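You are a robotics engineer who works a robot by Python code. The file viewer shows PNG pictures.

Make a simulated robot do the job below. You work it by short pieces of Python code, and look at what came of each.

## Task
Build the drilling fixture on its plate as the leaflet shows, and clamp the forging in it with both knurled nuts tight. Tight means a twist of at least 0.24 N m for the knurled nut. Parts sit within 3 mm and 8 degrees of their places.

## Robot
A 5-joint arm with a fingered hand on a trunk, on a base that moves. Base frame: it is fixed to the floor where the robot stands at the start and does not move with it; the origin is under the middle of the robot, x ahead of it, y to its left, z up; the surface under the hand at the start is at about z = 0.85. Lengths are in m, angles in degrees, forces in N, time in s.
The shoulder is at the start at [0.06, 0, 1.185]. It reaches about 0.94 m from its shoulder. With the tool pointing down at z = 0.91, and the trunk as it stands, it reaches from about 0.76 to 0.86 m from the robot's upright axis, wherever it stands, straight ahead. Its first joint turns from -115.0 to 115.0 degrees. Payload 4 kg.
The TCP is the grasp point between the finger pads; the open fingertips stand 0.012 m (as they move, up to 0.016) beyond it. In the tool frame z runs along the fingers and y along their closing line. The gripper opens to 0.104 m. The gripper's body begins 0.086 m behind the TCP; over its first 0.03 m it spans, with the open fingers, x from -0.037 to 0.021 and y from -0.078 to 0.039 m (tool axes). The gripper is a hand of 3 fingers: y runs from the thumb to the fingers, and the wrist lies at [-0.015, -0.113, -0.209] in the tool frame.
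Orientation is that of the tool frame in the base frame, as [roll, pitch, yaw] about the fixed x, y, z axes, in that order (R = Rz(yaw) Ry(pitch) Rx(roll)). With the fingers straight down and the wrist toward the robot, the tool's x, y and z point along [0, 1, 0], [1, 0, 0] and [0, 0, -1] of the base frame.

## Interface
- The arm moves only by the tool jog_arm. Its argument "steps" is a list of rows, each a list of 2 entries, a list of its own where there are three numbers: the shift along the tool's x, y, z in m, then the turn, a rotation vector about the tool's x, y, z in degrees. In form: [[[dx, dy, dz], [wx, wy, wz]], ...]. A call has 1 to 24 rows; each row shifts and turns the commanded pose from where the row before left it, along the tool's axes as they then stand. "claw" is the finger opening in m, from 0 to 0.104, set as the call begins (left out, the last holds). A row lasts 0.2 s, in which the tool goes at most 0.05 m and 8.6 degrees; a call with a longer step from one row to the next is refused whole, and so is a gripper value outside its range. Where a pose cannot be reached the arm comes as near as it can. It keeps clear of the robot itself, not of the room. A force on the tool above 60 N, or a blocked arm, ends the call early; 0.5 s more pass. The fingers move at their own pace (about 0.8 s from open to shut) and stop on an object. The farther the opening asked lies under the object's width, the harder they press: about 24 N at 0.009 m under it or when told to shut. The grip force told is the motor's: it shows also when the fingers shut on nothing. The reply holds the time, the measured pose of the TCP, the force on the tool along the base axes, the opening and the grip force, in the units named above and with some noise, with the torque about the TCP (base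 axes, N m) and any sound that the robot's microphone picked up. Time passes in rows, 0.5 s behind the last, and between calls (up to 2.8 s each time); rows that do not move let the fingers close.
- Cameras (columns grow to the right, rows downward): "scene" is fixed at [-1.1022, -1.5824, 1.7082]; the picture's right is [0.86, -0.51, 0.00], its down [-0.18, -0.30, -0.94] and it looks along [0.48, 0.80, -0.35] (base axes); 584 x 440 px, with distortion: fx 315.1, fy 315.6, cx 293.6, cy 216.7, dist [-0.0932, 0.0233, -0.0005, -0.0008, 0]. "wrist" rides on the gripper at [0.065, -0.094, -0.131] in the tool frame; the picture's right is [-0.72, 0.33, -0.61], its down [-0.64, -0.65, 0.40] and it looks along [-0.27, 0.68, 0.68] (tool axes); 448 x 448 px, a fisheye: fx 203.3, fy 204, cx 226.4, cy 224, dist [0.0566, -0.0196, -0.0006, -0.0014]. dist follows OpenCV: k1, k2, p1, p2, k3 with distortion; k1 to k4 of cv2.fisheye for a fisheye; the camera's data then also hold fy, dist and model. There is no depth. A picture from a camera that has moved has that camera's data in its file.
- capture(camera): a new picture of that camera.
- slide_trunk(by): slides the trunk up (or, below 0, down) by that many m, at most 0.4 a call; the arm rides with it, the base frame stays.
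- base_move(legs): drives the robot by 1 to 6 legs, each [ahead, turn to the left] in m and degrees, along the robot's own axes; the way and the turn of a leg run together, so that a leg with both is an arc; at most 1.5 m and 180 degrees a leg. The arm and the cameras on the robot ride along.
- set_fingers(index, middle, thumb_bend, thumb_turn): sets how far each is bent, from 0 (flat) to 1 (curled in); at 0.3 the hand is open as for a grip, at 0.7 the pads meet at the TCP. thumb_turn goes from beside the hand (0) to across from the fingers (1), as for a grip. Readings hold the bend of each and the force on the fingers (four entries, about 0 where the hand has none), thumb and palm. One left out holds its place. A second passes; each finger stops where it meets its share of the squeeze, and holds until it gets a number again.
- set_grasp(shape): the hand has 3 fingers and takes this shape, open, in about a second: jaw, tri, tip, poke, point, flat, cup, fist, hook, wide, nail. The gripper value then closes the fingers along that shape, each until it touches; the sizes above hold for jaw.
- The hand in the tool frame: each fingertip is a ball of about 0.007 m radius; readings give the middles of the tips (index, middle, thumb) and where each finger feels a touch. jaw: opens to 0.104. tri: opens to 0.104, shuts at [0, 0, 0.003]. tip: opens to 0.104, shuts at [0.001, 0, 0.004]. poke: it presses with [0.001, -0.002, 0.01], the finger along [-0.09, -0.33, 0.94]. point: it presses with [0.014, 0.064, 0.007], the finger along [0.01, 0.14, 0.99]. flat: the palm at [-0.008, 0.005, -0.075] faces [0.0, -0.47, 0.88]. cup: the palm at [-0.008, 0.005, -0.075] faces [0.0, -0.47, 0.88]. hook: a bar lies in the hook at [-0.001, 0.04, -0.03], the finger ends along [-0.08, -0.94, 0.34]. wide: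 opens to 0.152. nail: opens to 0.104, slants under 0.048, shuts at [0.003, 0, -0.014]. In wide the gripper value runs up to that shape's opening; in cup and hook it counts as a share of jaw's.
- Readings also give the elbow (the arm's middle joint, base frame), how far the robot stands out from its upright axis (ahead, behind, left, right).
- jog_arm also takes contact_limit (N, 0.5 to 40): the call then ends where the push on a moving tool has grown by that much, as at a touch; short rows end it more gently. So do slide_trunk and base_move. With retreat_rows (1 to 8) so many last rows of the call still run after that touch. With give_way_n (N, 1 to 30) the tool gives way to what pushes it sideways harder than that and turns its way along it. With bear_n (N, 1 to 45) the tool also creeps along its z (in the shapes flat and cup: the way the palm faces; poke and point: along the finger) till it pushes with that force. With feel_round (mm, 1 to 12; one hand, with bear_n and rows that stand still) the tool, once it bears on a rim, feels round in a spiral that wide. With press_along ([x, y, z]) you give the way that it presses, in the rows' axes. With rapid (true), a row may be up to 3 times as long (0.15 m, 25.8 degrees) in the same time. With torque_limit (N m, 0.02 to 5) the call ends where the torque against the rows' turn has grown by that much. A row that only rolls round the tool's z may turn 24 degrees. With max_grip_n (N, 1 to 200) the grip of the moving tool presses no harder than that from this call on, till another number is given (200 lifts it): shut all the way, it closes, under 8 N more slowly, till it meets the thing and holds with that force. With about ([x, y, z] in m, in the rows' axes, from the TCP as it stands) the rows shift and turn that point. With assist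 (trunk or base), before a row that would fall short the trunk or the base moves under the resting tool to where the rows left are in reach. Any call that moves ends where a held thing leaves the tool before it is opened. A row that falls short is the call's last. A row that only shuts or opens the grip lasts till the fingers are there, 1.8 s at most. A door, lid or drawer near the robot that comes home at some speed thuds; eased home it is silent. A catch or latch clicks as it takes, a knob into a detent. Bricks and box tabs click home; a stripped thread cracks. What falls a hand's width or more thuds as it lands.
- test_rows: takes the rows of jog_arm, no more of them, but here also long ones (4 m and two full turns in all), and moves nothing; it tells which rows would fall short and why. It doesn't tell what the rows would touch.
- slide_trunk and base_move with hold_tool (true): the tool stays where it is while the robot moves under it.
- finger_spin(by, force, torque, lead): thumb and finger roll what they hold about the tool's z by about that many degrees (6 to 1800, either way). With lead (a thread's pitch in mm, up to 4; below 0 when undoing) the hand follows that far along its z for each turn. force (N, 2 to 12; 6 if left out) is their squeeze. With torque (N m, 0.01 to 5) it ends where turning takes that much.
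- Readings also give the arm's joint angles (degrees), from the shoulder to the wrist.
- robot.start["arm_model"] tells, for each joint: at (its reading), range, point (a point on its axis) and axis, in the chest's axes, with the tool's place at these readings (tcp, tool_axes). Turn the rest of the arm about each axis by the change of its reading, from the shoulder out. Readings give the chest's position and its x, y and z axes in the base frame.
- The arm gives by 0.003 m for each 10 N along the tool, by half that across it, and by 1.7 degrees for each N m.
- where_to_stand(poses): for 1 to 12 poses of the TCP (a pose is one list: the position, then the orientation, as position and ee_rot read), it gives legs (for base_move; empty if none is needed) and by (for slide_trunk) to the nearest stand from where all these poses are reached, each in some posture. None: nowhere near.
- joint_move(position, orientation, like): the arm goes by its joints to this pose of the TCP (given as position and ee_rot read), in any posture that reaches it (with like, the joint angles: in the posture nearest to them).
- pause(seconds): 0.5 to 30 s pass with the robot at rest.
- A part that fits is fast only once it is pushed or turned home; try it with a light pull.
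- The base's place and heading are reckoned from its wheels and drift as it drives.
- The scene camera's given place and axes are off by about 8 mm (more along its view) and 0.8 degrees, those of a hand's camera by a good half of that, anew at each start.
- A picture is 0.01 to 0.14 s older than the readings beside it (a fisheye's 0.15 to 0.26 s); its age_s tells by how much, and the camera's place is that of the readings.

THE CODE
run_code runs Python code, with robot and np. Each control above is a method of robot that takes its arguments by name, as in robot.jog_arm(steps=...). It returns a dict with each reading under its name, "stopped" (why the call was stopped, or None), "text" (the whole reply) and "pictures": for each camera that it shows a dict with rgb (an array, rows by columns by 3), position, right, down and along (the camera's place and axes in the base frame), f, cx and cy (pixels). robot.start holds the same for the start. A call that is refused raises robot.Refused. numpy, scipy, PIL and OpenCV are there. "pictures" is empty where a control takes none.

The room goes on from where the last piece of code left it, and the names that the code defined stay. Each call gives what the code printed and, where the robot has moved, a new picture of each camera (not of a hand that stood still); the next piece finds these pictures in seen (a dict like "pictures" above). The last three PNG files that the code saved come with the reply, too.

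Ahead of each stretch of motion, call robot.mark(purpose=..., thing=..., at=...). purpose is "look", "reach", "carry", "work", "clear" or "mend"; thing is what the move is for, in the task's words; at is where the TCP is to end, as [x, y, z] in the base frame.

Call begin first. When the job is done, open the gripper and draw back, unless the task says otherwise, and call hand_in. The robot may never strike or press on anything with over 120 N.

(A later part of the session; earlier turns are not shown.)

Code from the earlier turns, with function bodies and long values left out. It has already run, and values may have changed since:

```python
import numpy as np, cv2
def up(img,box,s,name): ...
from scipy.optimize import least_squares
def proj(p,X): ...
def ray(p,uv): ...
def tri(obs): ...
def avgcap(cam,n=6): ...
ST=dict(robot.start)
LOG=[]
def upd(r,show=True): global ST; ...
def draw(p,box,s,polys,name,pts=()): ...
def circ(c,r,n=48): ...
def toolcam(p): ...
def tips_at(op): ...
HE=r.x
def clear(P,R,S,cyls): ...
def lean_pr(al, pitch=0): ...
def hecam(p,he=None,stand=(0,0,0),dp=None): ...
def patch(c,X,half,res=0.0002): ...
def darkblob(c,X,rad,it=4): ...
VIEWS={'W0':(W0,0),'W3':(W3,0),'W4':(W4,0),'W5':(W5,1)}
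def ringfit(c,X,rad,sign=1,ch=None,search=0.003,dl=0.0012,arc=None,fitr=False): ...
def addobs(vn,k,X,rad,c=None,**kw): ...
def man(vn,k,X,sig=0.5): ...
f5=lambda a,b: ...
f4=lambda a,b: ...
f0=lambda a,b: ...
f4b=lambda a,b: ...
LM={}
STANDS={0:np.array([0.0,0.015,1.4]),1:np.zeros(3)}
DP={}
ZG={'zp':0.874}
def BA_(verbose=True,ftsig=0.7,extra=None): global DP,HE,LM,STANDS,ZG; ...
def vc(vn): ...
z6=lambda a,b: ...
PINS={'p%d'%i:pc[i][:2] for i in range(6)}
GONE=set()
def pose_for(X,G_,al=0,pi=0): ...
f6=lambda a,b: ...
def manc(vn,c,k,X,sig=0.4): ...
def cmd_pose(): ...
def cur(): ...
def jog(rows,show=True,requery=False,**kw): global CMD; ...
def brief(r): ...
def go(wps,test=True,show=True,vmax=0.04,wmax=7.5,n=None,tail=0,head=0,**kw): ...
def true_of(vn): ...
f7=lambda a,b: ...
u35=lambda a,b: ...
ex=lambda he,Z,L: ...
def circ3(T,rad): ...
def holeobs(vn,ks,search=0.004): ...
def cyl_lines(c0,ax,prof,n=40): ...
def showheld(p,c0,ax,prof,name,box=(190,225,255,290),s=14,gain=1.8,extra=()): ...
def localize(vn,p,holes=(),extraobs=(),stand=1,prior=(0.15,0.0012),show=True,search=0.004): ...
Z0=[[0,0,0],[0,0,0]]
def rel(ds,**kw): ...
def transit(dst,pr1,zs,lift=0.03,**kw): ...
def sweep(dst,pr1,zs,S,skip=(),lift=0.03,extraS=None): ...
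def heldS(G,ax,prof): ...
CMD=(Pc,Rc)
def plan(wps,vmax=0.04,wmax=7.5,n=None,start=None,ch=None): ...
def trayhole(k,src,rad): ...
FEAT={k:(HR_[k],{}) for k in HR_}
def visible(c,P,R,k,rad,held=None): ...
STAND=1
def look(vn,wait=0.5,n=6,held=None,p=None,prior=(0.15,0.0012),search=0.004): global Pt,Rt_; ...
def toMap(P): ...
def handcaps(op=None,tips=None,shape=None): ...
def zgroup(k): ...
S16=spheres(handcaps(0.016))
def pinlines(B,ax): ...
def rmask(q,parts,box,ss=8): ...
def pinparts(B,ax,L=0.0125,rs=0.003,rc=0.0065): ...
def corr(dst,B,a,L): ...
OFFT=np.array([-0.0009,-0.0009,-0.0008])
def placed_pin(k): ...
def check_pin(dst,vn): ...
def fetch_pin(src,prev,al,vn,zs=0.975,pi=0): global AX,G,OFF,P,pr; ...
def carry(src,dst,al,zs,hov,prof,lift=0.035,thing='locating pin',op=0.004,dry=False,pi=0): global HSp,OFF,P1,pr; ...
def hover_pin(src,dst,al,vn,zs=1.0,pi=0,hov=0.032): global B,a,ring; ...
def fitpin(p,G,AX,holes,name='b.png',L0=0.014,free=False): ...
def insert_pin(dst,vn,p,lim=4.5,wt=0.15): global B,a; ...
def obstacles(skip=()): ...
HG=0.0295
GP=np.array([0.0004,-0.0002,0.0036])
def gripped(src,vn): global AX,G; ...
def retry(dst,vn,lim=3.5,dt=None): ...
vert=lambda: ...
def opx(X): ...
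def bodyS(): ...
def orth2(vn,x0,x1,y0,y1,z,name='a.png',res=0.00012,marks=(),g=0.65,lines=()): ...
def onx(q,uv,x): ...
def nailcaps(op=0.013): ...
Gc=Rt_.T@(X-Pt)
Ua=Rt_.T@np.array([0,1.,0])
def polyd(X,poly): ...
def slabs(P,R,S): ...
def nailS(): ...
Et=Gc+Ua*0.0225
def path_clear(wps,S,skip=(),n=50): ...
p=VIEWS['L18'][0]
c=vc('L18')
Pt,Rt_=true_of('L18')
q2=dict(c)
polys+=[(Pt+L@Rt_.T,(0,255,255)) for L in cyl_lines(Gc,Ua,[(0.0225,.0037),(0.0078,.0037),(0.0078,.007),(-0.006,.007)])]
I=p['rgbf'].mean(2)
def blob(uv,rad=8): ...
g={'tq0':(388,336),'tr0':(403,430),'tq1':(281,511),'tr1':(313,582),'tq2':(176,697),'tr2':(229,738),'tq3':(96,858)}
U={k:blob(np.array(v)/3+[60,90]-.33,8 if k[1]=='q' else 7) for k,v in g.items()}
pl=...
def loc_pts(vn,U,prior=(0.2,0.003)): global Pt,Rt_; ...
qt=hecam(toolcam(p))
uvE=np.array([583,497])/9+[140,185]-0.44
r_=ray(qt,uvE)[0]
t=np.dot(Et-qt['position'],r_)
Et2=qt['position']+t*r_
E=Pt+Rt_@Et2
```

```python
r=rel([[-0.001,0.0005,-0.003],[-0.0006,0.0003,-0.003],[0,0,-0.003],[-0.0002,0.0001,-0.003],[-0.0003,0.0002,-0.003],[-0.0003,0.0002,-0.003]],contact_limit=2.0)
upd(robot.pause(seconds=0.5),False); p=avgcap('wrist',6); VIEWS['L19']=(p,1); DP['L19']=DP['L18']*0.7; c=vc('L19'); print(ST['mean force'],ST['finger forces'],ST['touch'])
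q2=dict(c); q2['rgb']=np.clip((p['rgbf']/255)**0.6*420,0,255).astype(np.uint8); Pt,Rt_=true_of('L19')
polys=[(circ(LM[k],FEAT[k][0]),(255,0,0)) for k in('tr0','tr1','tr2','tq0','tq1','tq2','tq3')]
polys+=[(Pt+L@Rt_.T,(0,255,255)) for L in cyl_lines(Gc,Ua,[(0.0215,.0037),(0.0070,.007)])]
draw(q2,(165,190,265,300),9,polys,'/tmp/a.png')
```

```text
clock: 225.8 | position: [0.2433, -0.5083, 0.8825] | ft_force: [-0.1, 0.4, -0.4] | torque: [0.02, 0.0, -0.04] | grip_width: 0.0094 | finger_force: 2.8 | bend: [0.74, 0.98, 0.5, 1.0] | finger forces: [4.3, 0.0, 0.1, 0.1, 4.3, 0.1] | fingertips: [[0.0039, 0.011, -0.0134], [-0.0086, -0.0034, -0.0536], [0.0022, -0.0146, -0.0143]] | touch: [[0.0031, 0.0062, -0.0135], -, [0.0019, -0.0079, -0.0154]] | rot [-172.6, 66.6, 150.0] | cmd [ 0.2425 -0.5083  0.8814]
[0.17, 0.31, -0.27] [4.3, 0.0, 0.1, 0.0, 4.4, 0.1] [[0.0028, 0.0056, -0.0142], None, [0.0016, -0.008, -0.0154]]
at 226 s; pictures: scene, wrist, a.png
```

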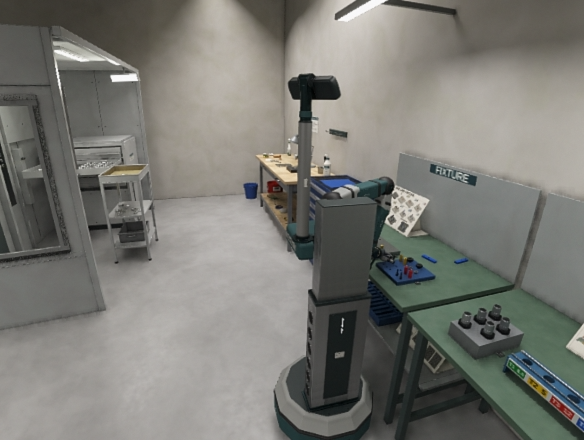

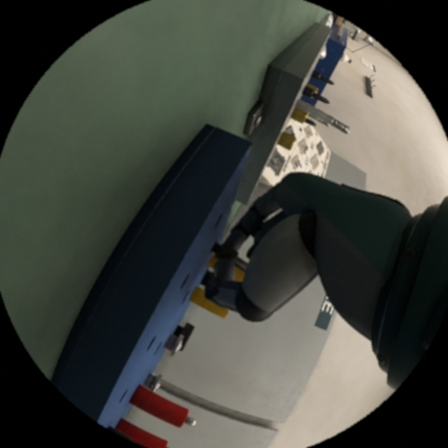

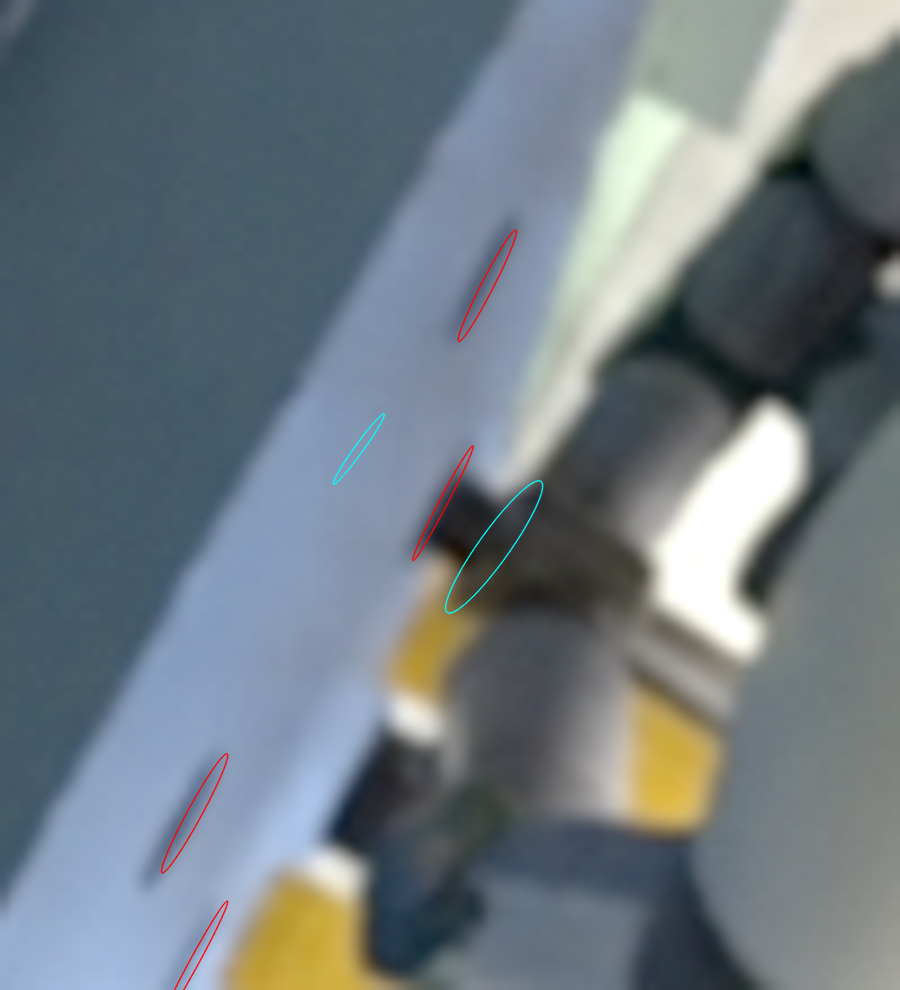

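```python
bz=CMD[1][:,2].copy(); bz[2]=0; bz/=np.linalg.norm(bz)
rel([[-0.0002,0.0001,-0.0015]],show=False)
r=jog([Z0]*2,claw=0.021); 
r=rel([-bz*0.003,-bz*0.006+[0,0,0.002],-bz*0.008+[0,0,0.005],-bz*0.005+[0,0,0.006]])
upd(robot.pause(seconds=0.5),False); p=avgcap('wrist',6); VIEWS['L20']=(p,1); DP['L20']=DP['L18']*0.5
up(np.clip((p['rgbf']/255)**0.6*420,0,255).astype(np.uint8),(140,170,290,320),7,'/tmp/a.png')
```

```text
clock: 228.2 | position: [0.2436, -0.5079, 0.8806] | ft_force: [0.0, 0.3, 0.3] | mean force: [-0.17, 0.16, -0.41] | torque: [0.0, -0.02, 0.04] | grip_width: 0.0214 | finger_force: 0.0 | bend: [0.72, 0.94, 0.5, 1.0] | finger forces: [0.1, 0.0, 0.0, 0.0, 0.1, 0.1] | fingertips: [[0.0023, 0.0178, -0.013], [-0.0088, -0.0039, -0.0474], [0.0018, -0.017, -0.0148]] | rot [-172.6, 66.6, 150.0] | cmd [ 0.2423 -0.5082  0.8799]
clock: 229.5 | position: [0.2273, -0.4949, 0.8928] | ft_force: [-0.2, 0.2, 0.0] | torque: [0.0, -0.04, 0.0] | grip_width: 0.0211 | finger_force: 0.1 | bend: [0.72, 0.93, 0.5, 1.0] | finger forces: [0.1, 0.1, 0.1, 0.1, 0.0, 0.1] | fingertips: [[0.0023, 0.0178, -0.013], [-0.0088, -0.0039, -0.0474], [0.0018, -0.017, -0.0148]] | rot [-172.7, 66.5, 151.7] | cmd [ 0.225  -0.4947  0.8929]
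at 230 s; pictures: scene, wrist, a.png
```

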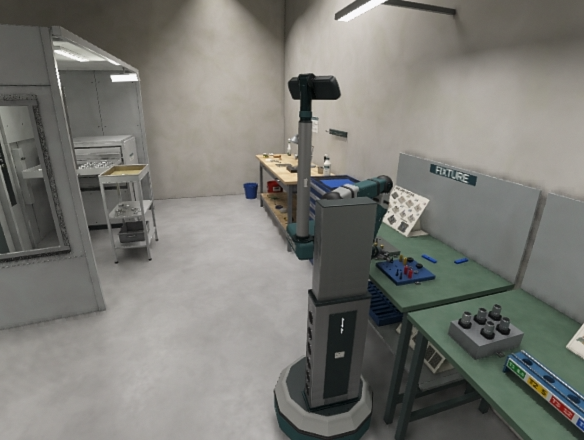

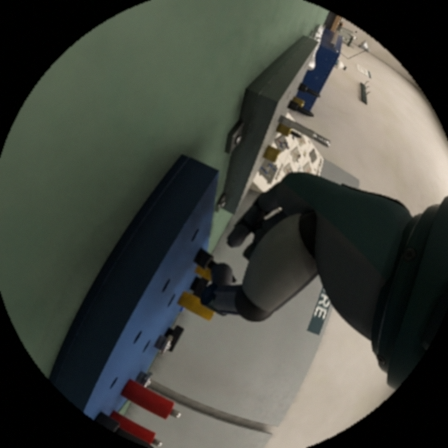

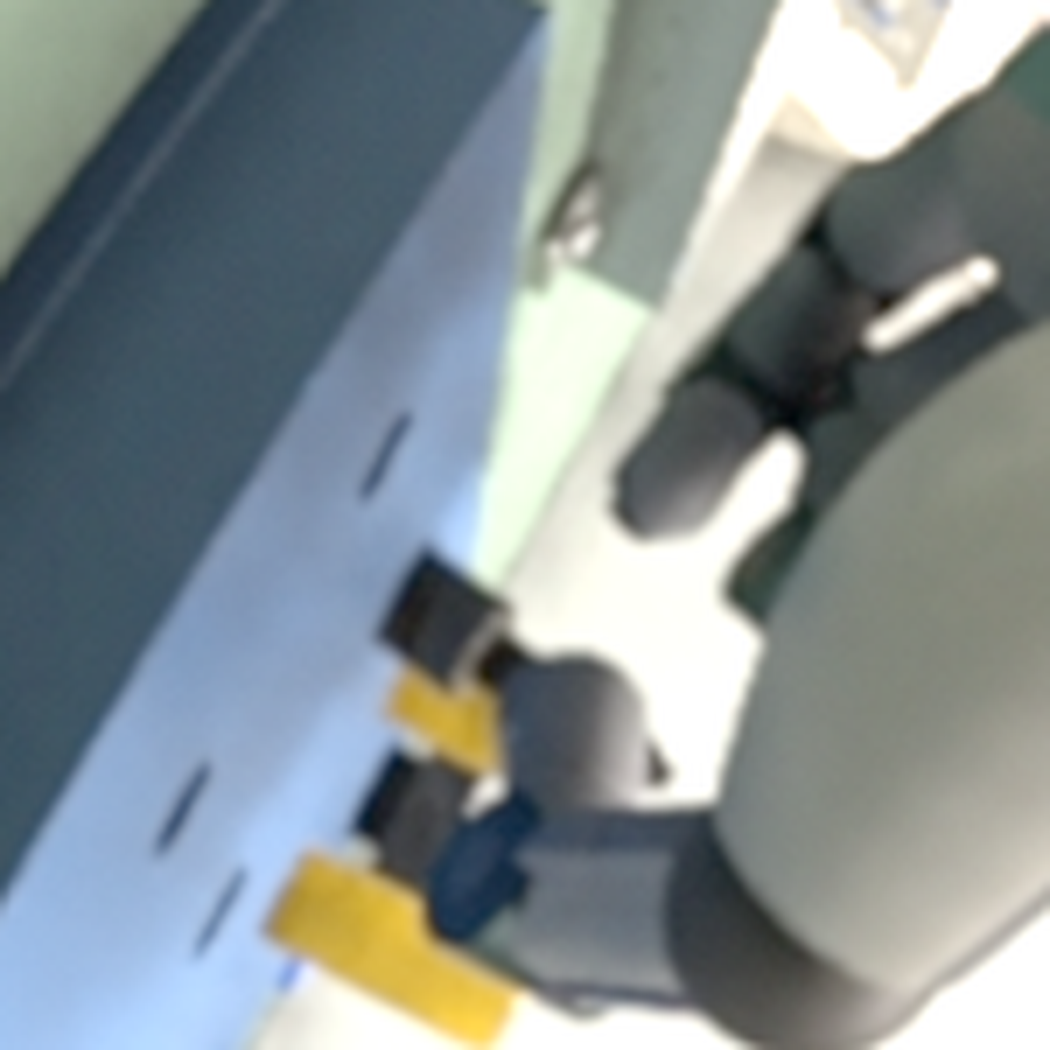

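```python
last=None
for L in LOG:
    if 'clock' not in L or L['clock']>170: continue
    ff=L.get('finger forces',[0]*6)
    if max(ff)>1 or L.get('shape')!=last:
        print(L['clock'],L.get('shape'),np.round(L['position'],4),'w',L.get('grip_width'),[ff[0],ff[1],ff[4]],'F',L.get('ft_force'),[t for t in L.get('touch',[]) if t] ,(L['stopped'] or '')[:40])
    last=L.get('shape')
```

```text
3.5 jaw [ 0.7089 -0.1329  1.1031] w 0.1035 [0.0, 0.0, 0.1] F [0.8, -0.3, 0.5] [] 
26.8 jaw [ 0.2111 -0.5852  0.8837] w 0.0271 [0.0, 0.1, 1.2] F [-0.3, 0.3, 1.4] [[0.0038, -0.0254, 0.0124]] stopped in row 6: the force on the tool 
28.1 jaw [ 0.2052 -0.5825  0.8869] w 0.0121 [9.4, 4.4, 13.9] F [0.7, 0.2, -0.3] [[0.0038, 0.01, 0.0036], [-0.0089, 0.0086, 0.0044], [-0.001, -0.0085, 0.0037]] 
30.8 jaw [ 0.3028 -0.3331  0.922 ] w 0.0122 [14.8, 9.6, 20.9] F [0.1, 0.2, -0.7] [[0.0048, 0.0082, 0.0032], [-0.0094, 0.0092, 0.0042], [-0.0007, -0.0081, 0.0021]] 
32.7 jaw [ 0.305  -0.3319  0.9055] w 0.0122 [14.7, 8.8, 20.7] F [0.5, -0.4, 1.1] [[0.0059, 0.008, 0.0026], [-0.0077, 0.0073, 0.0047], [0.0012, -0.0074, 0.002]] stopped in row 7: the force on the tool 
35.1 jaw [ 0.3056 -0.3338  0.8911] w 0.0122 [14.6, 10.1, 20.6] F [0.6, 2.8, 0.8] [[0.0024, 0.0088, 0.004], [-0.0092, 0.0087, 0.0029], [0.0026, -0.0093, 0.0028]] stopped in row 9: the force on the tool 
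36.4 jaw [ 0.3061 -0.3337  0.8923] w 0.0122 [12.5, 12.7, 23.0] F [0.1, 4.3, 7.0] [[0.0042, 0.0075, 0.0025], [-0.0093, 0.0086, 0.0031], [0.001, -0.0089, 0.0016]] 
42.6 jaw [ 0.218  -0.5422  0.8845] w 0.0133 [10.1, 5.9, 15.2] F [-1.7, -0.5, 0.2] [[0.0052, 0.0106, 0.0034], [-0.0065, 0.0071, 0.005], [-0.001, -0.0088, 0.0031]] 
45.5 jaw [ 0.2947 -0.2917  0.9036] w 0.0115 [18.1, 10.6, 21.1] F [-0.7, -0.3, -0.2] [[0.0035, 0.0106, 0.0038], [-0.0067, 0.0069, 0.0063], [0.0002, -0.009, 0.0031]] 
46.0 jaw [ 0.2948 -0.2917  0.9037] w 0.0115 [19.6, 12.8, 22.1] F [0.8, 0.3, 0.1] [[0.0032, 0.0112, 0.0035], [-0.0082, 0.0076, 0.0058], [-0.0002, -0.0093, 0.0034]] 
48.6 jaw [ 0.2959 -0.294   0.8905] w 0.0103 [16.2, 6.6, 20.6] F [-0.8, -0.5, 0.9] [[0.0064, 0.0089, 0.0032], [-0.0076, 0.007, 0.0055], [-0.0016, -0.0086, 0.0021]] stopped in row 9: the force on the tool 
49.1 jaw [ 0.296  -0.294   0.8905] w 0.0102 [17.2, 6.2, 20.7] F [0.0, -0.8, 0.9] [[0.0057, 0.0093, 0.0022], [-0.0076, 0.0069, 0.0066], [-0.0012, -0.0086, 0.0028]] 
56.5 jaw [ 0.2264 -0.4976  0.8871] w 0.0146 [4.8, 3.1, 7.8] F [0.1, 0.0, -0.9] [[0.0046, 0.0098, 0.0035], [-0.0087, 0.0085, 0.0024], [0.0005, -0.0093, 0.0034]] 
60.0 jaw [ 0.3143 -0.2079  0.9092] w 0.013 [6.9, 5.3, 10.4] F [0.1, -0.9, -0.5] [[0.0027, 0.0099, 0.0037], [-0.0082, 0.008, 0.0046], [-0.0016, -0.0085, 0.0023]] 
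60.5 jaw [ 0.3142 -0.2079  0.9095] w 0.013 [7.0, 5.4, 10.4] F [-0.3, 1.2, -0.4] [[0.0032, 0.0096, 0.0036], [-0.0076, 0.0072, 0.0041], [-0.0016, -0.0097, 0.0029]] 
62.9 jaw [ 0.3147 -0.2103  0.8931] w 0.0131 [7.0, 5.7, 11.0] F [-0.3, -0.9, 2.1] [[0.0029, 0.0096, 0.004], [-0.0076, 0.0076, 0.0047], [-0.0022, -0.009, 0.0027]] stopped in row 9: the force on the tool 
63.4 jaw [ 0.3146 -0.2104  0.8931] w 0.0131 [7.1, 5.8, 10.9] F [0.7, -1.1, 1.0] [[0.0029, 0.0101, 0.0042], [-0.0078, 0.008, 0.0039], [-0.0011, -0.009, 0.0025]] 
67.4 tip [ 0.2893 -0.2598  0.985 ] w 0.091 [0.0, 0.0, 0.0] F [-0.2, 0.0, -0.1] [] 
76.4 tip [ 0.1746 -0.488   0.9057] w 0.0019 [11.4, 0.1, 11.2] F [-0.3, 0.1, -1.2] [[0.001, 0.004, 0.0042], [0.0005, -0.003, 0.0029]] 
79.6 tip [ 0.2841 -0.2588  0.9292] w 0.0024 [11.2, 0.0, 11.2] F [0.8, -0.1, -0.5] [[0.0025, 0.0043, 0.0035], [0.0027, -0.0031, 0.0032]] 
80.1 tip [ 0.2839 -0.259   0.9293] w 0.0024 [11.2, 0.0, 11.2] F [-0.4, -0.6, -0.8] [[0.0016, 0.0046, 0.0036], [0.0027, -0.0036, 0.003]] 
81.8 tip [ 0.2818 -0.2571  0.9241] w 0.0026 [11.7, 0.2, 11.6] F [0.2, -1.4, 1.6] [[0.0021, 0.0035, 0.0044], [0.0024, -0.0023, 0.0027]] stopped in row 6: the force on the tool 
82.3 tip [ 0.2804 -0.2564  0.9238] w 0.0033 [12.3, 0.0, 12.2] F [-0.1, -0.2, 0.4] [[0.0004, 0.004, 0.0048], [0.0008, -0.004, 0.0026]] 
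84.8 tip [ 0.2836 -0.2581  0.9093] w 0.0036 [12.1, 0.0, 12.7] F [-0.6, 0.8, 0.9] [[0.0017, 0.0045, 0.0049], [0.0007, -0.0044, 0.0022]] stopped in row 9: the force on the tool 
85.3 tip [ 0.2837 -0.2581  0.9093] w 0.0036 [12.0, 0.1, 12.7] F [-1.1, -0.3, 1.4] [[-0.0001, 0.0037, 0.0037], [0.0006, -0.0035, 0.0031]] 
93.2 tip [ 0.1667 -0.5207  0.9042] w 0.0028 [11.6, 0.1, 11.7] F [-0.2, 0.4, -0.4] [[0.0019, 0.0023, 0.0037], [0.0, -0.0038, 0.003]] 
96.9 tip [ 0.2991 -0.1843  0.9313] w 0.0026 [11.0, 0.1, 11.0] F [0.2, 0.5, -0.7] [[0.0008, 0.0034, 0.0043], [0.0005, -0.0043, 0.0032]] 
97.4 tip [ 0.2989 -0.1845  0.9315] w 0.0035 [11.4, 0.0, 11.4] F [0.9, 0.1, 0.2] [[0.0008, 0.0043, 0.0034], [0.0012, -0.0038, 0.0025]] 
99.2 tip [ 0.2976 -0.1857  0.9239] w 0.0039 [12.2, 0.0, 12.2] F [0.8, 0.5, 1.9] [[0.0008, 0.0043, 0.0042], [0.0017, -0.0036, 0.0029]] stopped in row 6: the force on the tool 
99.7 tip [ 0.2971 -0.1868  0.9242] w 0.0039 [12.1, 0.0, 12.1] F [0.5, 0.1, 0.9] [[0.0013, 0.0044, 0.004], [0.001, -0.0042, 0.003]] 
101.3 tip [ 0.3008 -0.187   0.9239] w 0.0039 [12.1, 0.0, 12.0] F [-0.1, 0.3, 1.2] [[0.0011, 0.0043, 0.0043], [0.001, -0.004, 0.0027]] stopped in row 5: the force on the tool 
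101.8 tip [ 0.3008 -0.1869  0.9239] w 0.0039 [11.9, 0.0, 11.9] F [0.1, 0.7, 1.0] [[0.0014, 0.0044, 0.0043], [0.0008, -0.0046, 0.0031]] 
118.1 tip [ 0.3018 -0.1862  0.9095] w 0.0035 [11.5, 0.0, 11.8] F [0.4, -0.9, 1.0] [[0.0017, 0.0014, 0.0032], [0.001, -0.0059, 0.002]] stopped in row 10: it sank and bears aga
118.6 tip [ 0.302  -0.1866  0.9096] w 0.0031 [9.4, 0.1, 11.2] F [0.1, -1.3, 1.2] [[0.0019, 0.0024, 0.0036], [0.0014, -0.0055, 0.0032]] 
126.5 tip [ 0.1577 -0.5529  0.9038] w 0.0022 [11.9, 0.1, 12.0] F [0.1, 0.0, -0.3] [[0.0023, 0.0046, 0.0035], [0.0014, -0.0033, 0.0031]] 
130.1 tip [ 0.3236 -0.2716  0.9433] w 0.0029 [4.8, 0.1, 5.0] F [0.2, 0.2, 0.2] [[0.0021, 0.0034, 0.0041], [0.0028, -0.0045, 0.0029]] 
130.6 tip [ 0.3235 -0.2717  0.9434] w 0.0029 [4.9, 0.1, 5.1] F [0.3, -0.1, -0.4] [[0.002, 0.004, 0.0038], [0.0021, -0.004, 0.0031]] 
131.0 tip [ 0.3235 -0.2717  0.9435] w 0.0029 [4.8, 0.0, 4.9] F [0.4, -0.3, -0.1] [[0.0022, 0.0042, 0.0044], [0.0015, -0.0039, 0.0029]] 
133.8 tip [ 0.3267 -0.2716  0.9077] w 0.0021 [7.5, 0.1, 7.6] F [-0.9, 0.3, -0.8] [[0.0022, 0.0036, 0.0041], [0.0018, -0.0043, 0.0039]] stopped in row 11: the force on the tool
134.3 tip [ 0.3269 -0.2716  0.9078] w 0.002 [5.2, 0.0, 5.5] F [-0.4, 0.3, -0.2] [[0.0021, 0.0043, 0.004], [0.0008, -0.0042, 0.0046]] 
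142.1 tip [ 0.1512 -0.5825  0.9064] w 0.0029 [9.4, 0.0, 0.1] F [2.2, 7.5, -0.5] [[-0.0026, 0.0031, 0.0039]] 
147.1 tip [ 0.1511 -0.586   0.9057] w 0.0001 [10.5, 0.1, 9.7] F [0.7, -0.6, 1.0] [[0.0007, 0.0005, 0.0041], [-0.0001, -0.008, 0.0045]] 
147.6 tip [ 0.1507 -0.5859  0.9052] w 0.0023 [9.3, 0.0, 9.4] F [0.0, -0.9, 0.1] [[0.0009, 0.0027, 0.0043], [0.0012, -0.0046, 0.0026]] 
151.2 tip [ 0.2737 -0.2855  0.9411] w 0.0019 [9.2, 0.1, 9.3] F [0.4, 0.7, -0.5] [[0.0014, 0.0033, 0.0042], [0.0016, -0.005, 0.0028]] 
151.7 tip [ 0.2737 -0.2856  0.9412] w 0.0019 [9.2, 0.0, 9.2] F [-0.1, -0.6, -0.1] [[0.001, 0.0025, 0.004], [0.001, -0.0047, 0.0018]] 
153.7 tip [ 0.2745 -0.2865  0.9229] w 0.0021 [8.4, 0.0, 8.3] F [0.8, 0.5, -1.0] [[0.0007, 0.0025, 0.0047], [0.0004, -0.0054, 0.0023]] stopped in row 7: the force on the tool 
154.2 tip [ 0.2745 -0.2864  0.9229] w 0.0021 [8.4, 0.0, 8.5] F [0.4, 0.6, 0.1] [[0.001, 0.004, 0.0042], [0.0006, -0.0053, 0.003]] 
155.7 tip [ 0.2728 -0.2866  0.923 ] w 0.0016 [7.2, 0.0, 7.2] F [0.3, 0.0, -0.4] [[0.001, 0.0037, 0.0037], [0.001, -0.005, 0.0025]] stopped in row 5: the force on the tool 
156.2 tip [ 0.2731 -0.2865  0.923 ] w 0.0016 [7.2, 0.0, 7.2] F [-0.4, 0.1, 0.1] [[0.0013, 0.0032, 0.0022], [0.0011, -0.0053, 0.0032]] 
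169.0 tip [ 0.2939 -0.3201  0.893 ] w 0.0116 [1.1, 0.0, 0.0] F [0.2, 0.2, 2.0] [[0.003, 0.0151, 0.0121]] stopped in row 6: the force on the tool 
169.5 tip [ 0.2934 -0.3212  0.8932] w 0.013 [1.4, 0.1, 0.0] F [0.5, 0.3, 1.3] [[0.0033, 0.0166, 0.0123]]
at 230 s; pictures: none, as the robot has not moved
```

```python
PINS['p3']=LM['tr0'][:2].copy(); GONE.discard('p3'); FEAT.pop('tr0',None)
P,R,pr,q=pose_for(np.r_[PINS['p3'],ZG['zt']+HG],GP,3,-3); OFF=OFFT.copy()
wps=[np.r_[0.214,-0.485,0.915,lean_pr(-55,2)],np.r_[0.218,-0.49,0.94,lean_pr(-22,0)],np.r_[P[:2],0.938,pr]]
SN=nailS(); print(P,path_clear(wps,np.r_[SN,bodyS()]))
robot.mark(purpose='mend',thing='locating pin',at=P.tolist())
go(wps,vmax=0.03,wmax=7.5,show=False)
upd(robot.set_grasp(shape='tip'),False)
p=look('p3f',wait=0,n=10)
c=vc('p3f'); q2=dict(c); q2['rgb']=np.clip((p['rgbf']/255)**0.7*400,0,255).astype(np.uint8); uv=proj(c,LM['tr0']+[0,0,0.02])[0].astype(int)
draw(q2,(uv[0]-35,uv[1]-35,uv[0]+35,uv[1]+35),13,[(L,(255,0,0)) for L in cyl_lines(LM['tr0'],[0,0,1],[(0,.007),(0.0135,.007),(0.034,.004),(0.041,.0013)])],'/tmp/a.png')
```

```text
[ 0.2282 -0.5006  0.9045] ((np.float64(13.9), 'p3', 0), {'plate': 49.0, 'tray': 16.5, 'bench': 23.9})
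p3f res {'HL': 0.03, 'HR': 0.28, 'P2': 0.04, 'P6': 0.16, 's0': 0.2, 'h0': 0.22, 'h1': 0.34, 'w1': 0.25, 'RC': 0.13, 'tq0': 0.52, 'tq1': 0.46, 'tq2': 0.35, 'tq3': 0.19} [ 0.02  0.05 -0.11] [-1.6 -0.2  0.9]
true [ 0.229  -0.4995  0.9388] OFF [-0.2  0.2  0. ] F [-0.7, -0.2, 0.2]
at 235 s; pictures: scene, wrist, a.png
```

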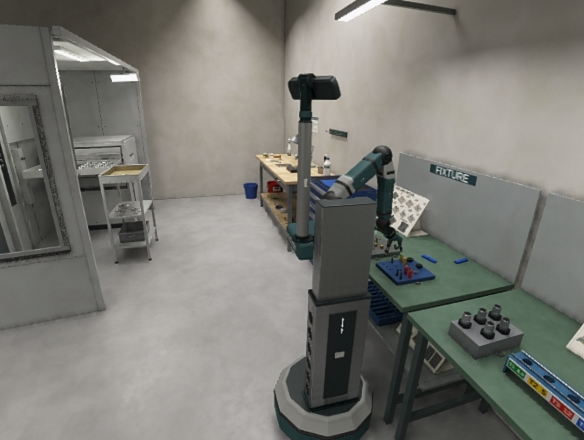

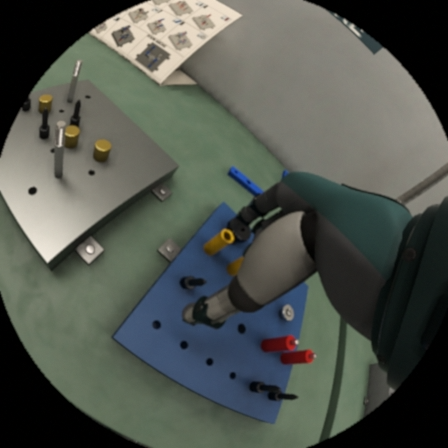

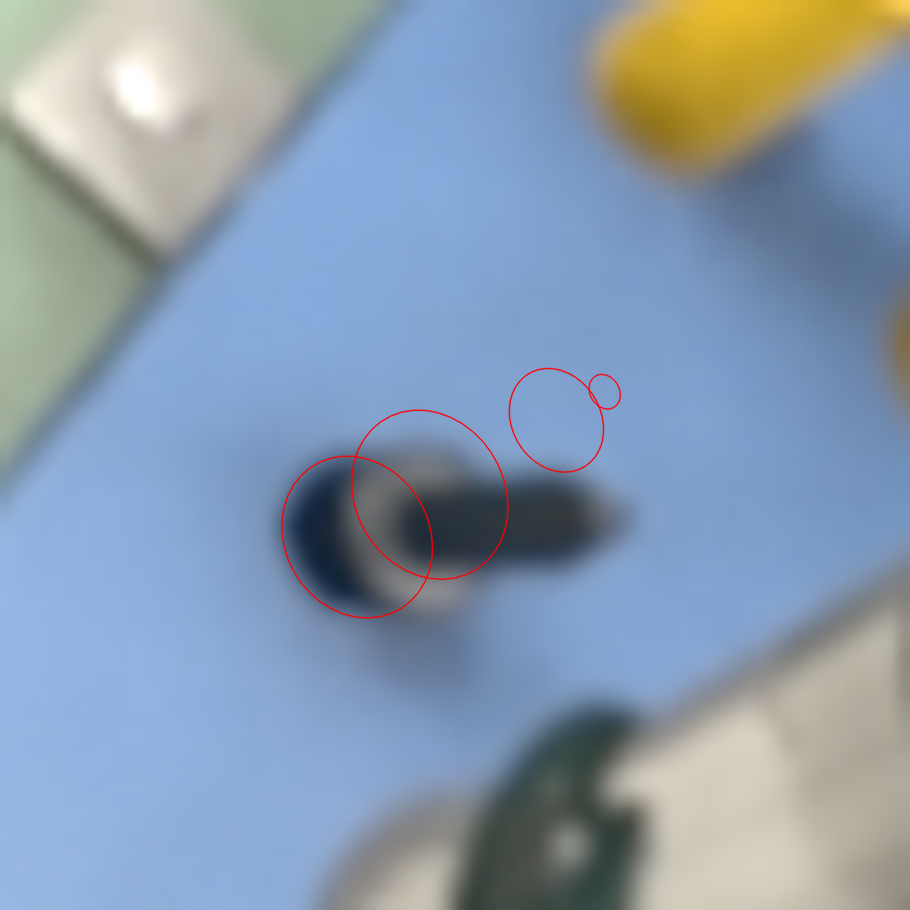

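```python
uvT=(np.array([628,518])+.5)/13-.5+uv-35
p20=VIEWS['L20'][0]; I=p20['rgbf'].mean(2)
g={'tq0':(386,455),'tq1':(184,808),'tr1':(220,910)}
U={k:blob(np.array(v)/7+[140,170]-.43,7) for k,v in g.items()}
c20=vc('L20')
for k in('tq2','tr2','tq3'): U[k]=blob(proj(c20,LM[k])[0],7)
Pt0,Rt0=Pt,Rt_
loc_pts('L20',U); c20=vc('L20'); Pt,Rt_=Pt0,Rt0
T_,e=tri([(c,uvT),(c20,np.array([668,778])/7+[140,170]-.43)]); print(T_-LM['tr0'],e)
def pinsil(B,ax):
    return [(L,(255,0,0)) for L in cyl_lines(B,ax,[(0,.007),(0.0135,.007),(0.0135,.004),(0.034,.004),(0.041,.0013)])]
ax=(T_-LM['tr0'])/np.linalg.norm(T_-LM['tr0']); B0=T_-ax*0.0415; print(ax,B0-LM['tr0'])
draw(q2,(uv[0]-35,uv[1]-35,uv[0]+35,uv[1]+35),13,pinsil(B0,ax)+[(circ(LM['tr0'],0.0056),(255,255,0))],'/tmp/a.png')
q3=dict(c20); q3['rgb']=np.clip((p20['rgbf']/255)**0.6*460,0,255).astype(np.uint8)
draw(q3,(180,230,250,300),13,pinsil(B0,ax)+[(circ(LM['tr0'],0.0056),(255,255,0))],'/tmp/b.png')
```

```text
[0.46 0.23 0.48 0.12 0.3  0.08] [ 0.15 -0.06 -0.1 ] [-0.8 -1.9 -2.2] true [ 0.2256 -0.496   0.8918] OFF [ -3.6   3.7 -47. ]
[-0.0072 -0.0049  0.0391] [0.6306654368306825, 0.7021014894953157]
[-0.1786 -0.1228  0.9762] [ 0.0003  0.0002 -0.0014]
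at 235 s; pictures: a.png, b.png
```

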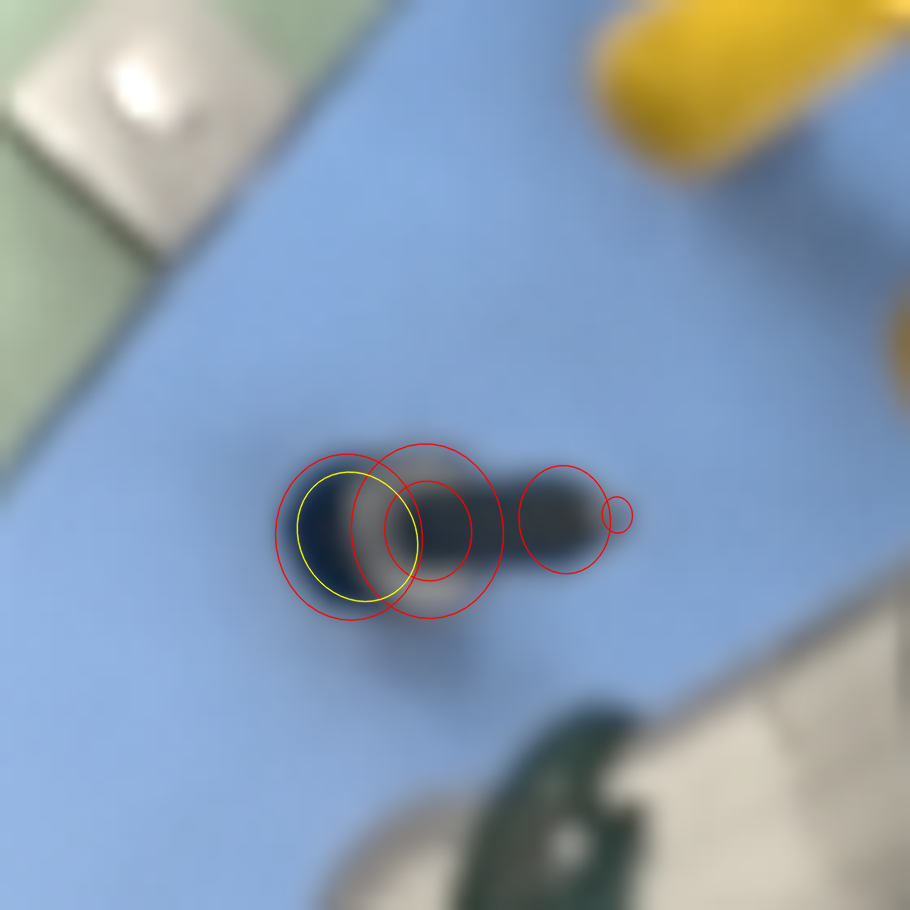

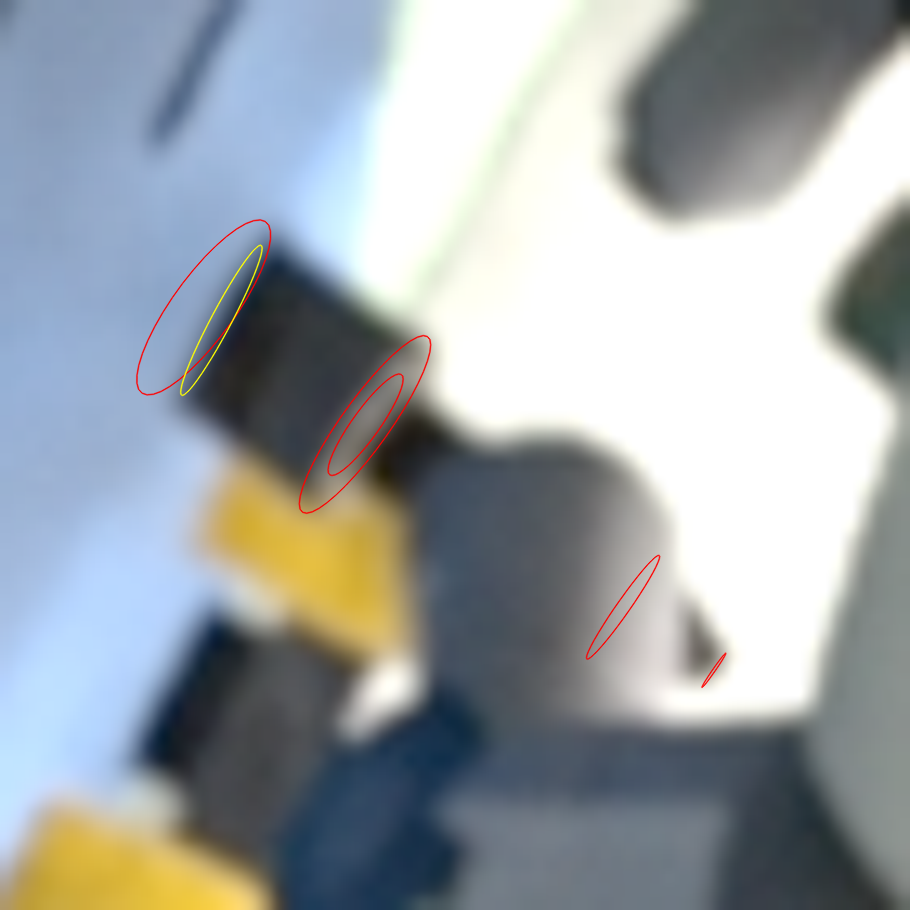

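```python
Pp,Rp,prp,_=pose_for(LM['P5']+[0,0,HG],GP,3,-3); AXd=Rp.T@[0,0,-1]
B0=B0+[0,-0.0003,0.0002]; X=B0+ax*HG
r=least_squares(lambda v:pose_for(X,GP,*v)[1]@AXd+ax,[8,6]); al,pi=r.x; P,R,pr,q=pose_for(X,GP,al,pi); print(al,pi,P,q.round(1),clear(P,R,S16,obstacles(['p3'])))
OFF=OFFT*0.5
jog([Z0],claw=0.02,show=False)
go([np.r_[P+ax*0.024,pr],np.r_[P+ax*0.012,pr]],vmax=0.01,show=False)
p=look('p3g',wait=0.5,n=10); print(ST['fingertips'])
def showpin(vn,B0,ax,name='/tmp/a.png',extra=()):
    c=vc(vn); q2=dict(c); q2['rgb']=np.clip((c['rgbf']/255)**0.7*400,0,255).astype(np.uint8)
    draw(q2,(180,228,250,298),13,pinsil(B0,ax)+list(extra),name)
showpin('p3g',B0,ax); print('grip point in tool',Rt_.T@(X-Pt),Rt_.T@ax)
```

```text
13.021510782431628 -10.613812814029105 [ 0.2225 -0.5047  0.9024] [ 79.7  57.7   0.  131.5   0.  -58.5  17. ] (np.float64(0.023071125237612754), 's0')
p3g res {'HL': 0.31, 'HR': 0.41, 'P6': 0.19, 's0': 0.31, 'tr2': 0.39, 'RC': 0.03, 'tq0': 0.4, 'tq1': 0.33, 'tq2': 0.27, 'tq3': 0.15} [ 0.07  0.01 -0.13] [-0.2 -0.4 -0.4]
true [ 0.2213 -0.5057  0.9145] OFF [ 0.5  0.1 -0. ] F [-0.4, 0.2, 0.4]
[[0.0, 0.017, 0.0042], [-0.0086, -0.004, -0.0469], [0.0004, -0.017, 0.0031]]
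grip point in tool [-0.0011 -0.0016  0.0156] [ 0.0512  0.0482 -0.9975]
at 238 s; pictures: scene, wrist, a.png
```

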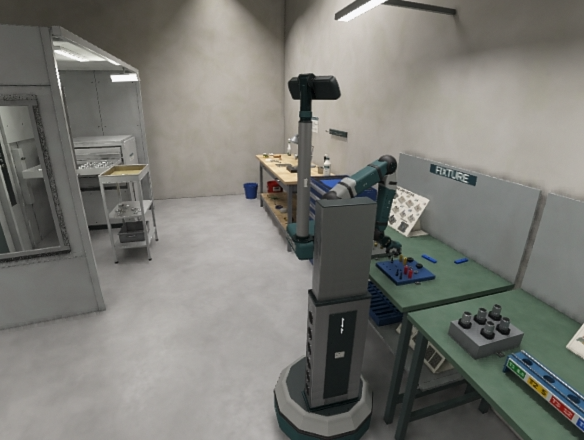

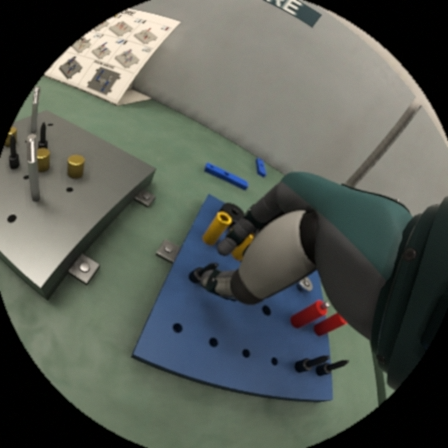

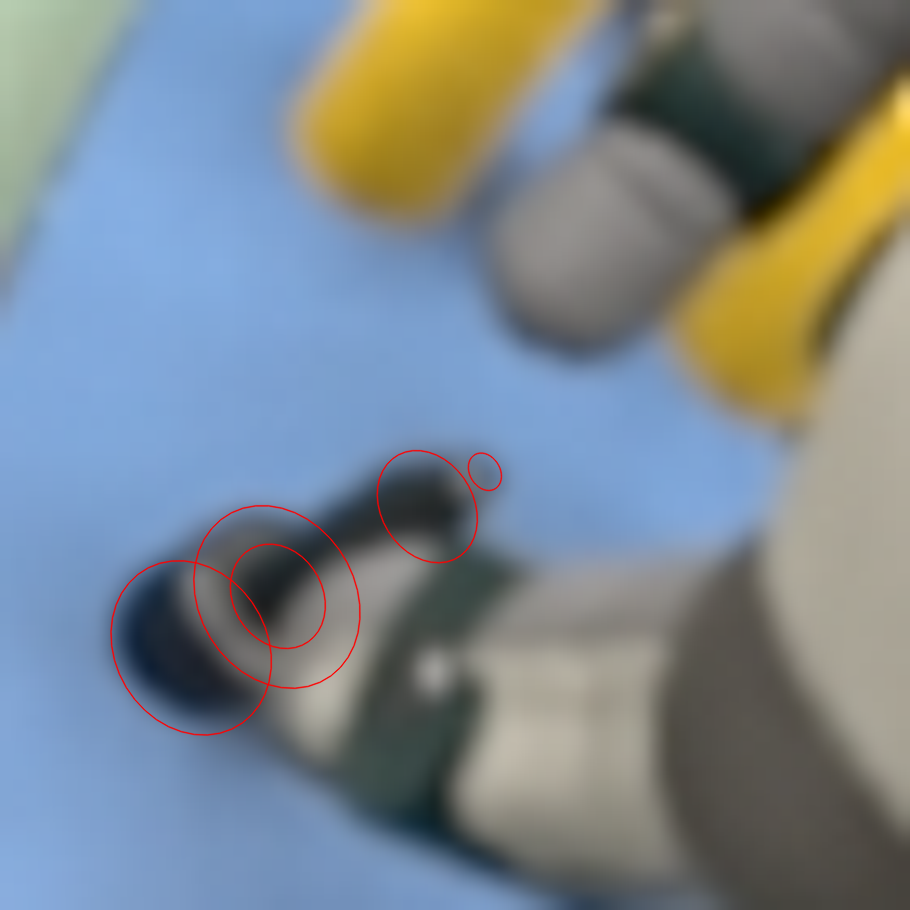

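```python
for a_,b_ in((76,86),(93,102),(126,135),(147,157)):
    Ls=[L for L in LOG if 'clock' in L and a_<=L['clock']<=b_ and L.get('touch') and L['touch'][0] and L['touch'][2]]
    T=np.array([L['fingertips'] for L in Ls]).mean(0); C_=np.array([[L['touch'][0],L['touch'][2]] for L in Ls]).mean(0)
    print(len(Ls),'tips',(T[[0,2]]*1e3).round(1).tolist(),'touch',(C_*1e3).round(1).tolist())
Ls=[L for L in LOG if L.get('shape')=='tip' and 'finger forces' in L and max(L['finger forces'])<0.5 and 0.01<L['grip_width']<0.022]
print(len(Ls),(np.array([L['fingertips'] for L in Ls]).mean(0)*1e3).round(1))
print(robot.capture(camera='wrist').keys())
```

```text
7 tips [[1.9, 8.0, 4.2], [0.8, -9.2, 2.9]] touch [[1.3, 4.1, 4.2], [1.5, -3.4, 2.8]]
7 tips [[1.0, 7.9, 3.7], [0.3, -9.3, 2.4]] touch [[1.2, 3.9, 4.0], [0.9, -4.0, 2.9]]
6 tips [[1.3, 8.9, 3.8], [0.6, -9.1, 2.7]] touch [[2.2, 4.0, 4.0], [1.7, -4.0, 3.4]]
8 tips [[1.5, 5.9, 4.1], [0.0, -9.5, 3.1]] touch [[1.0, 2.8, 3.9], [0.8, -5.4, 2.8]]
30 [[  0.1  15.3   4.1]
 [ -8.7  -3.8 -47.9]
 [  0.2 -16.4   3.1]]
dict_keys(['stopped', 'text', 'taken', 'pictures'])
at 238 s; pictures: none, as the robot has not moved
```

```python
d=Rt_@np.array([-0.002,-0.0011,0.012])
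rel([d*.35,d*.35,d*.2,d*.1],show=False,claw=0.017)
p=look('p3h',wait=0.5,n=10); showpin('p3h',B0,ax); print('grip point in tool',Rt_.T@(X-Pt),Rt_.T@ax,ST['finger forces'])
```

```text
p3h res {'HL': 0.27, 'HR': 0.56, 'P6': 0.11, 's0': 0.2, 'tr2': 0.44, 'RC': 0.06, 'tq0': 0.37, 'tq1': 0.23, 'tq2': 0.22, 'tq3': 0.11} [ 0.08 -0.06 -0.05] [ 0.2 -0.9 -0.1]
true [ 0.2223 -0.5052  0.9021] OFF [ 0.2  0.2 -0.3] F [1.1, 0.1, 0.2]
grip point in tool [ 0.0009 -0.0001  0.0034] [ 0.0531  0.047  -0.9975] [0.1, 0.0, 0.1, 0.1, 0.1, 0.0]
at 240 s; pictures: scene, wrist, a.png
```

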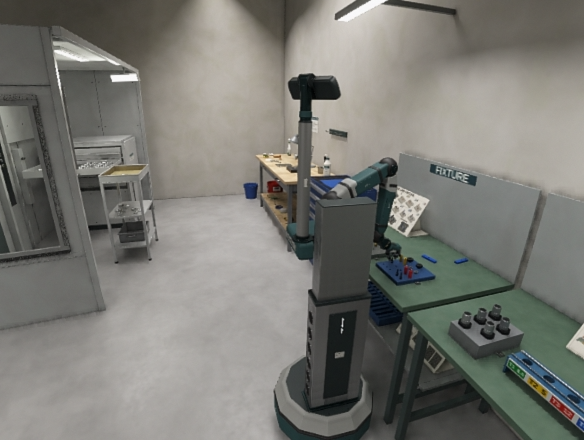

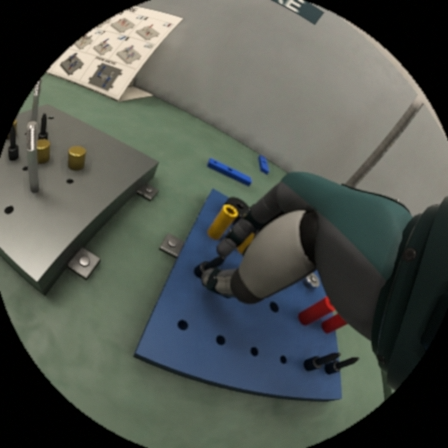

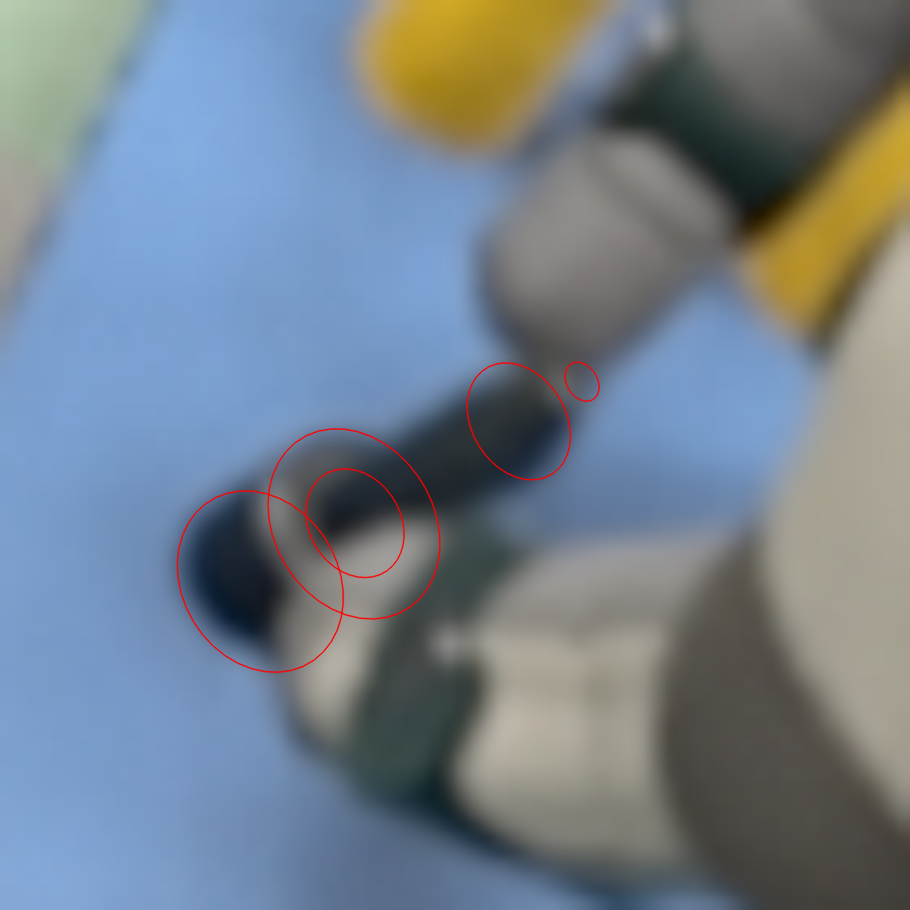

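```python
jog([Z0]*3,claw=0.0,max_grip_n=7)
p=look('p3i',wait=0,n=10); showpin('p3i',B0,ax); G=Rt_.T@(B0-Pt); AX=-(Rt_.T@ax); print(G,AX,'grip point in tool',Rt_.T@(X-Pt))
```

```text
clock: 241.9 | position: [0.2214, -0.5046, 0.9023] | ft_force: [0.3, 1.0, -0.5] | mean force: [0.07, 0.06, 0.15] | torque: [0.0, 0.0, -0.01] | grip_width: 0.0053 | finger_force: 3.2 | bend: [0.68, 0.98, 0.67, 1.0] | finger forces: [2.1, 0.1, 0.1, 0.0, 2.1, 0.0] | fingertips: [[0.0007, 0.0076, 0.004], [-0.0093, -0.004, -0.0552], [-0.0004, -0.0115, 0.0028]] | touch: [[0.0025, 0.0031, 0.0042], -, [0.0025, -0.0047, 0.0032]] | rot [169.2, -12.7, 73.6] | cmd [ 0.2221 -0.5054  0.9024]
p3i res {'HL': 0.3, 'HR': 0.55, 'P6': 0.06, 'tr2': 0.51, 'RC': 0.05, 'tq0': 0.28, 'tq1': 0.19, 'tq2': 0.21, 'tq3': 0.11} [ 0.13  0.   -0.05] [ 0.2 -0.9 -0.4]
true [ 0.2223 -0.5053  0.9019] OFF [ 0.2  0.1 -0.5] F [0.3, 1.0, -0.5]
[-0.0005 -0.0015  0.0327] [-0.0536 -0.046   0.9975] grip point in tool [ 0.0011 -0.0001  0.0032]
at 242 s; pictures: scene, wrist, a.png
```

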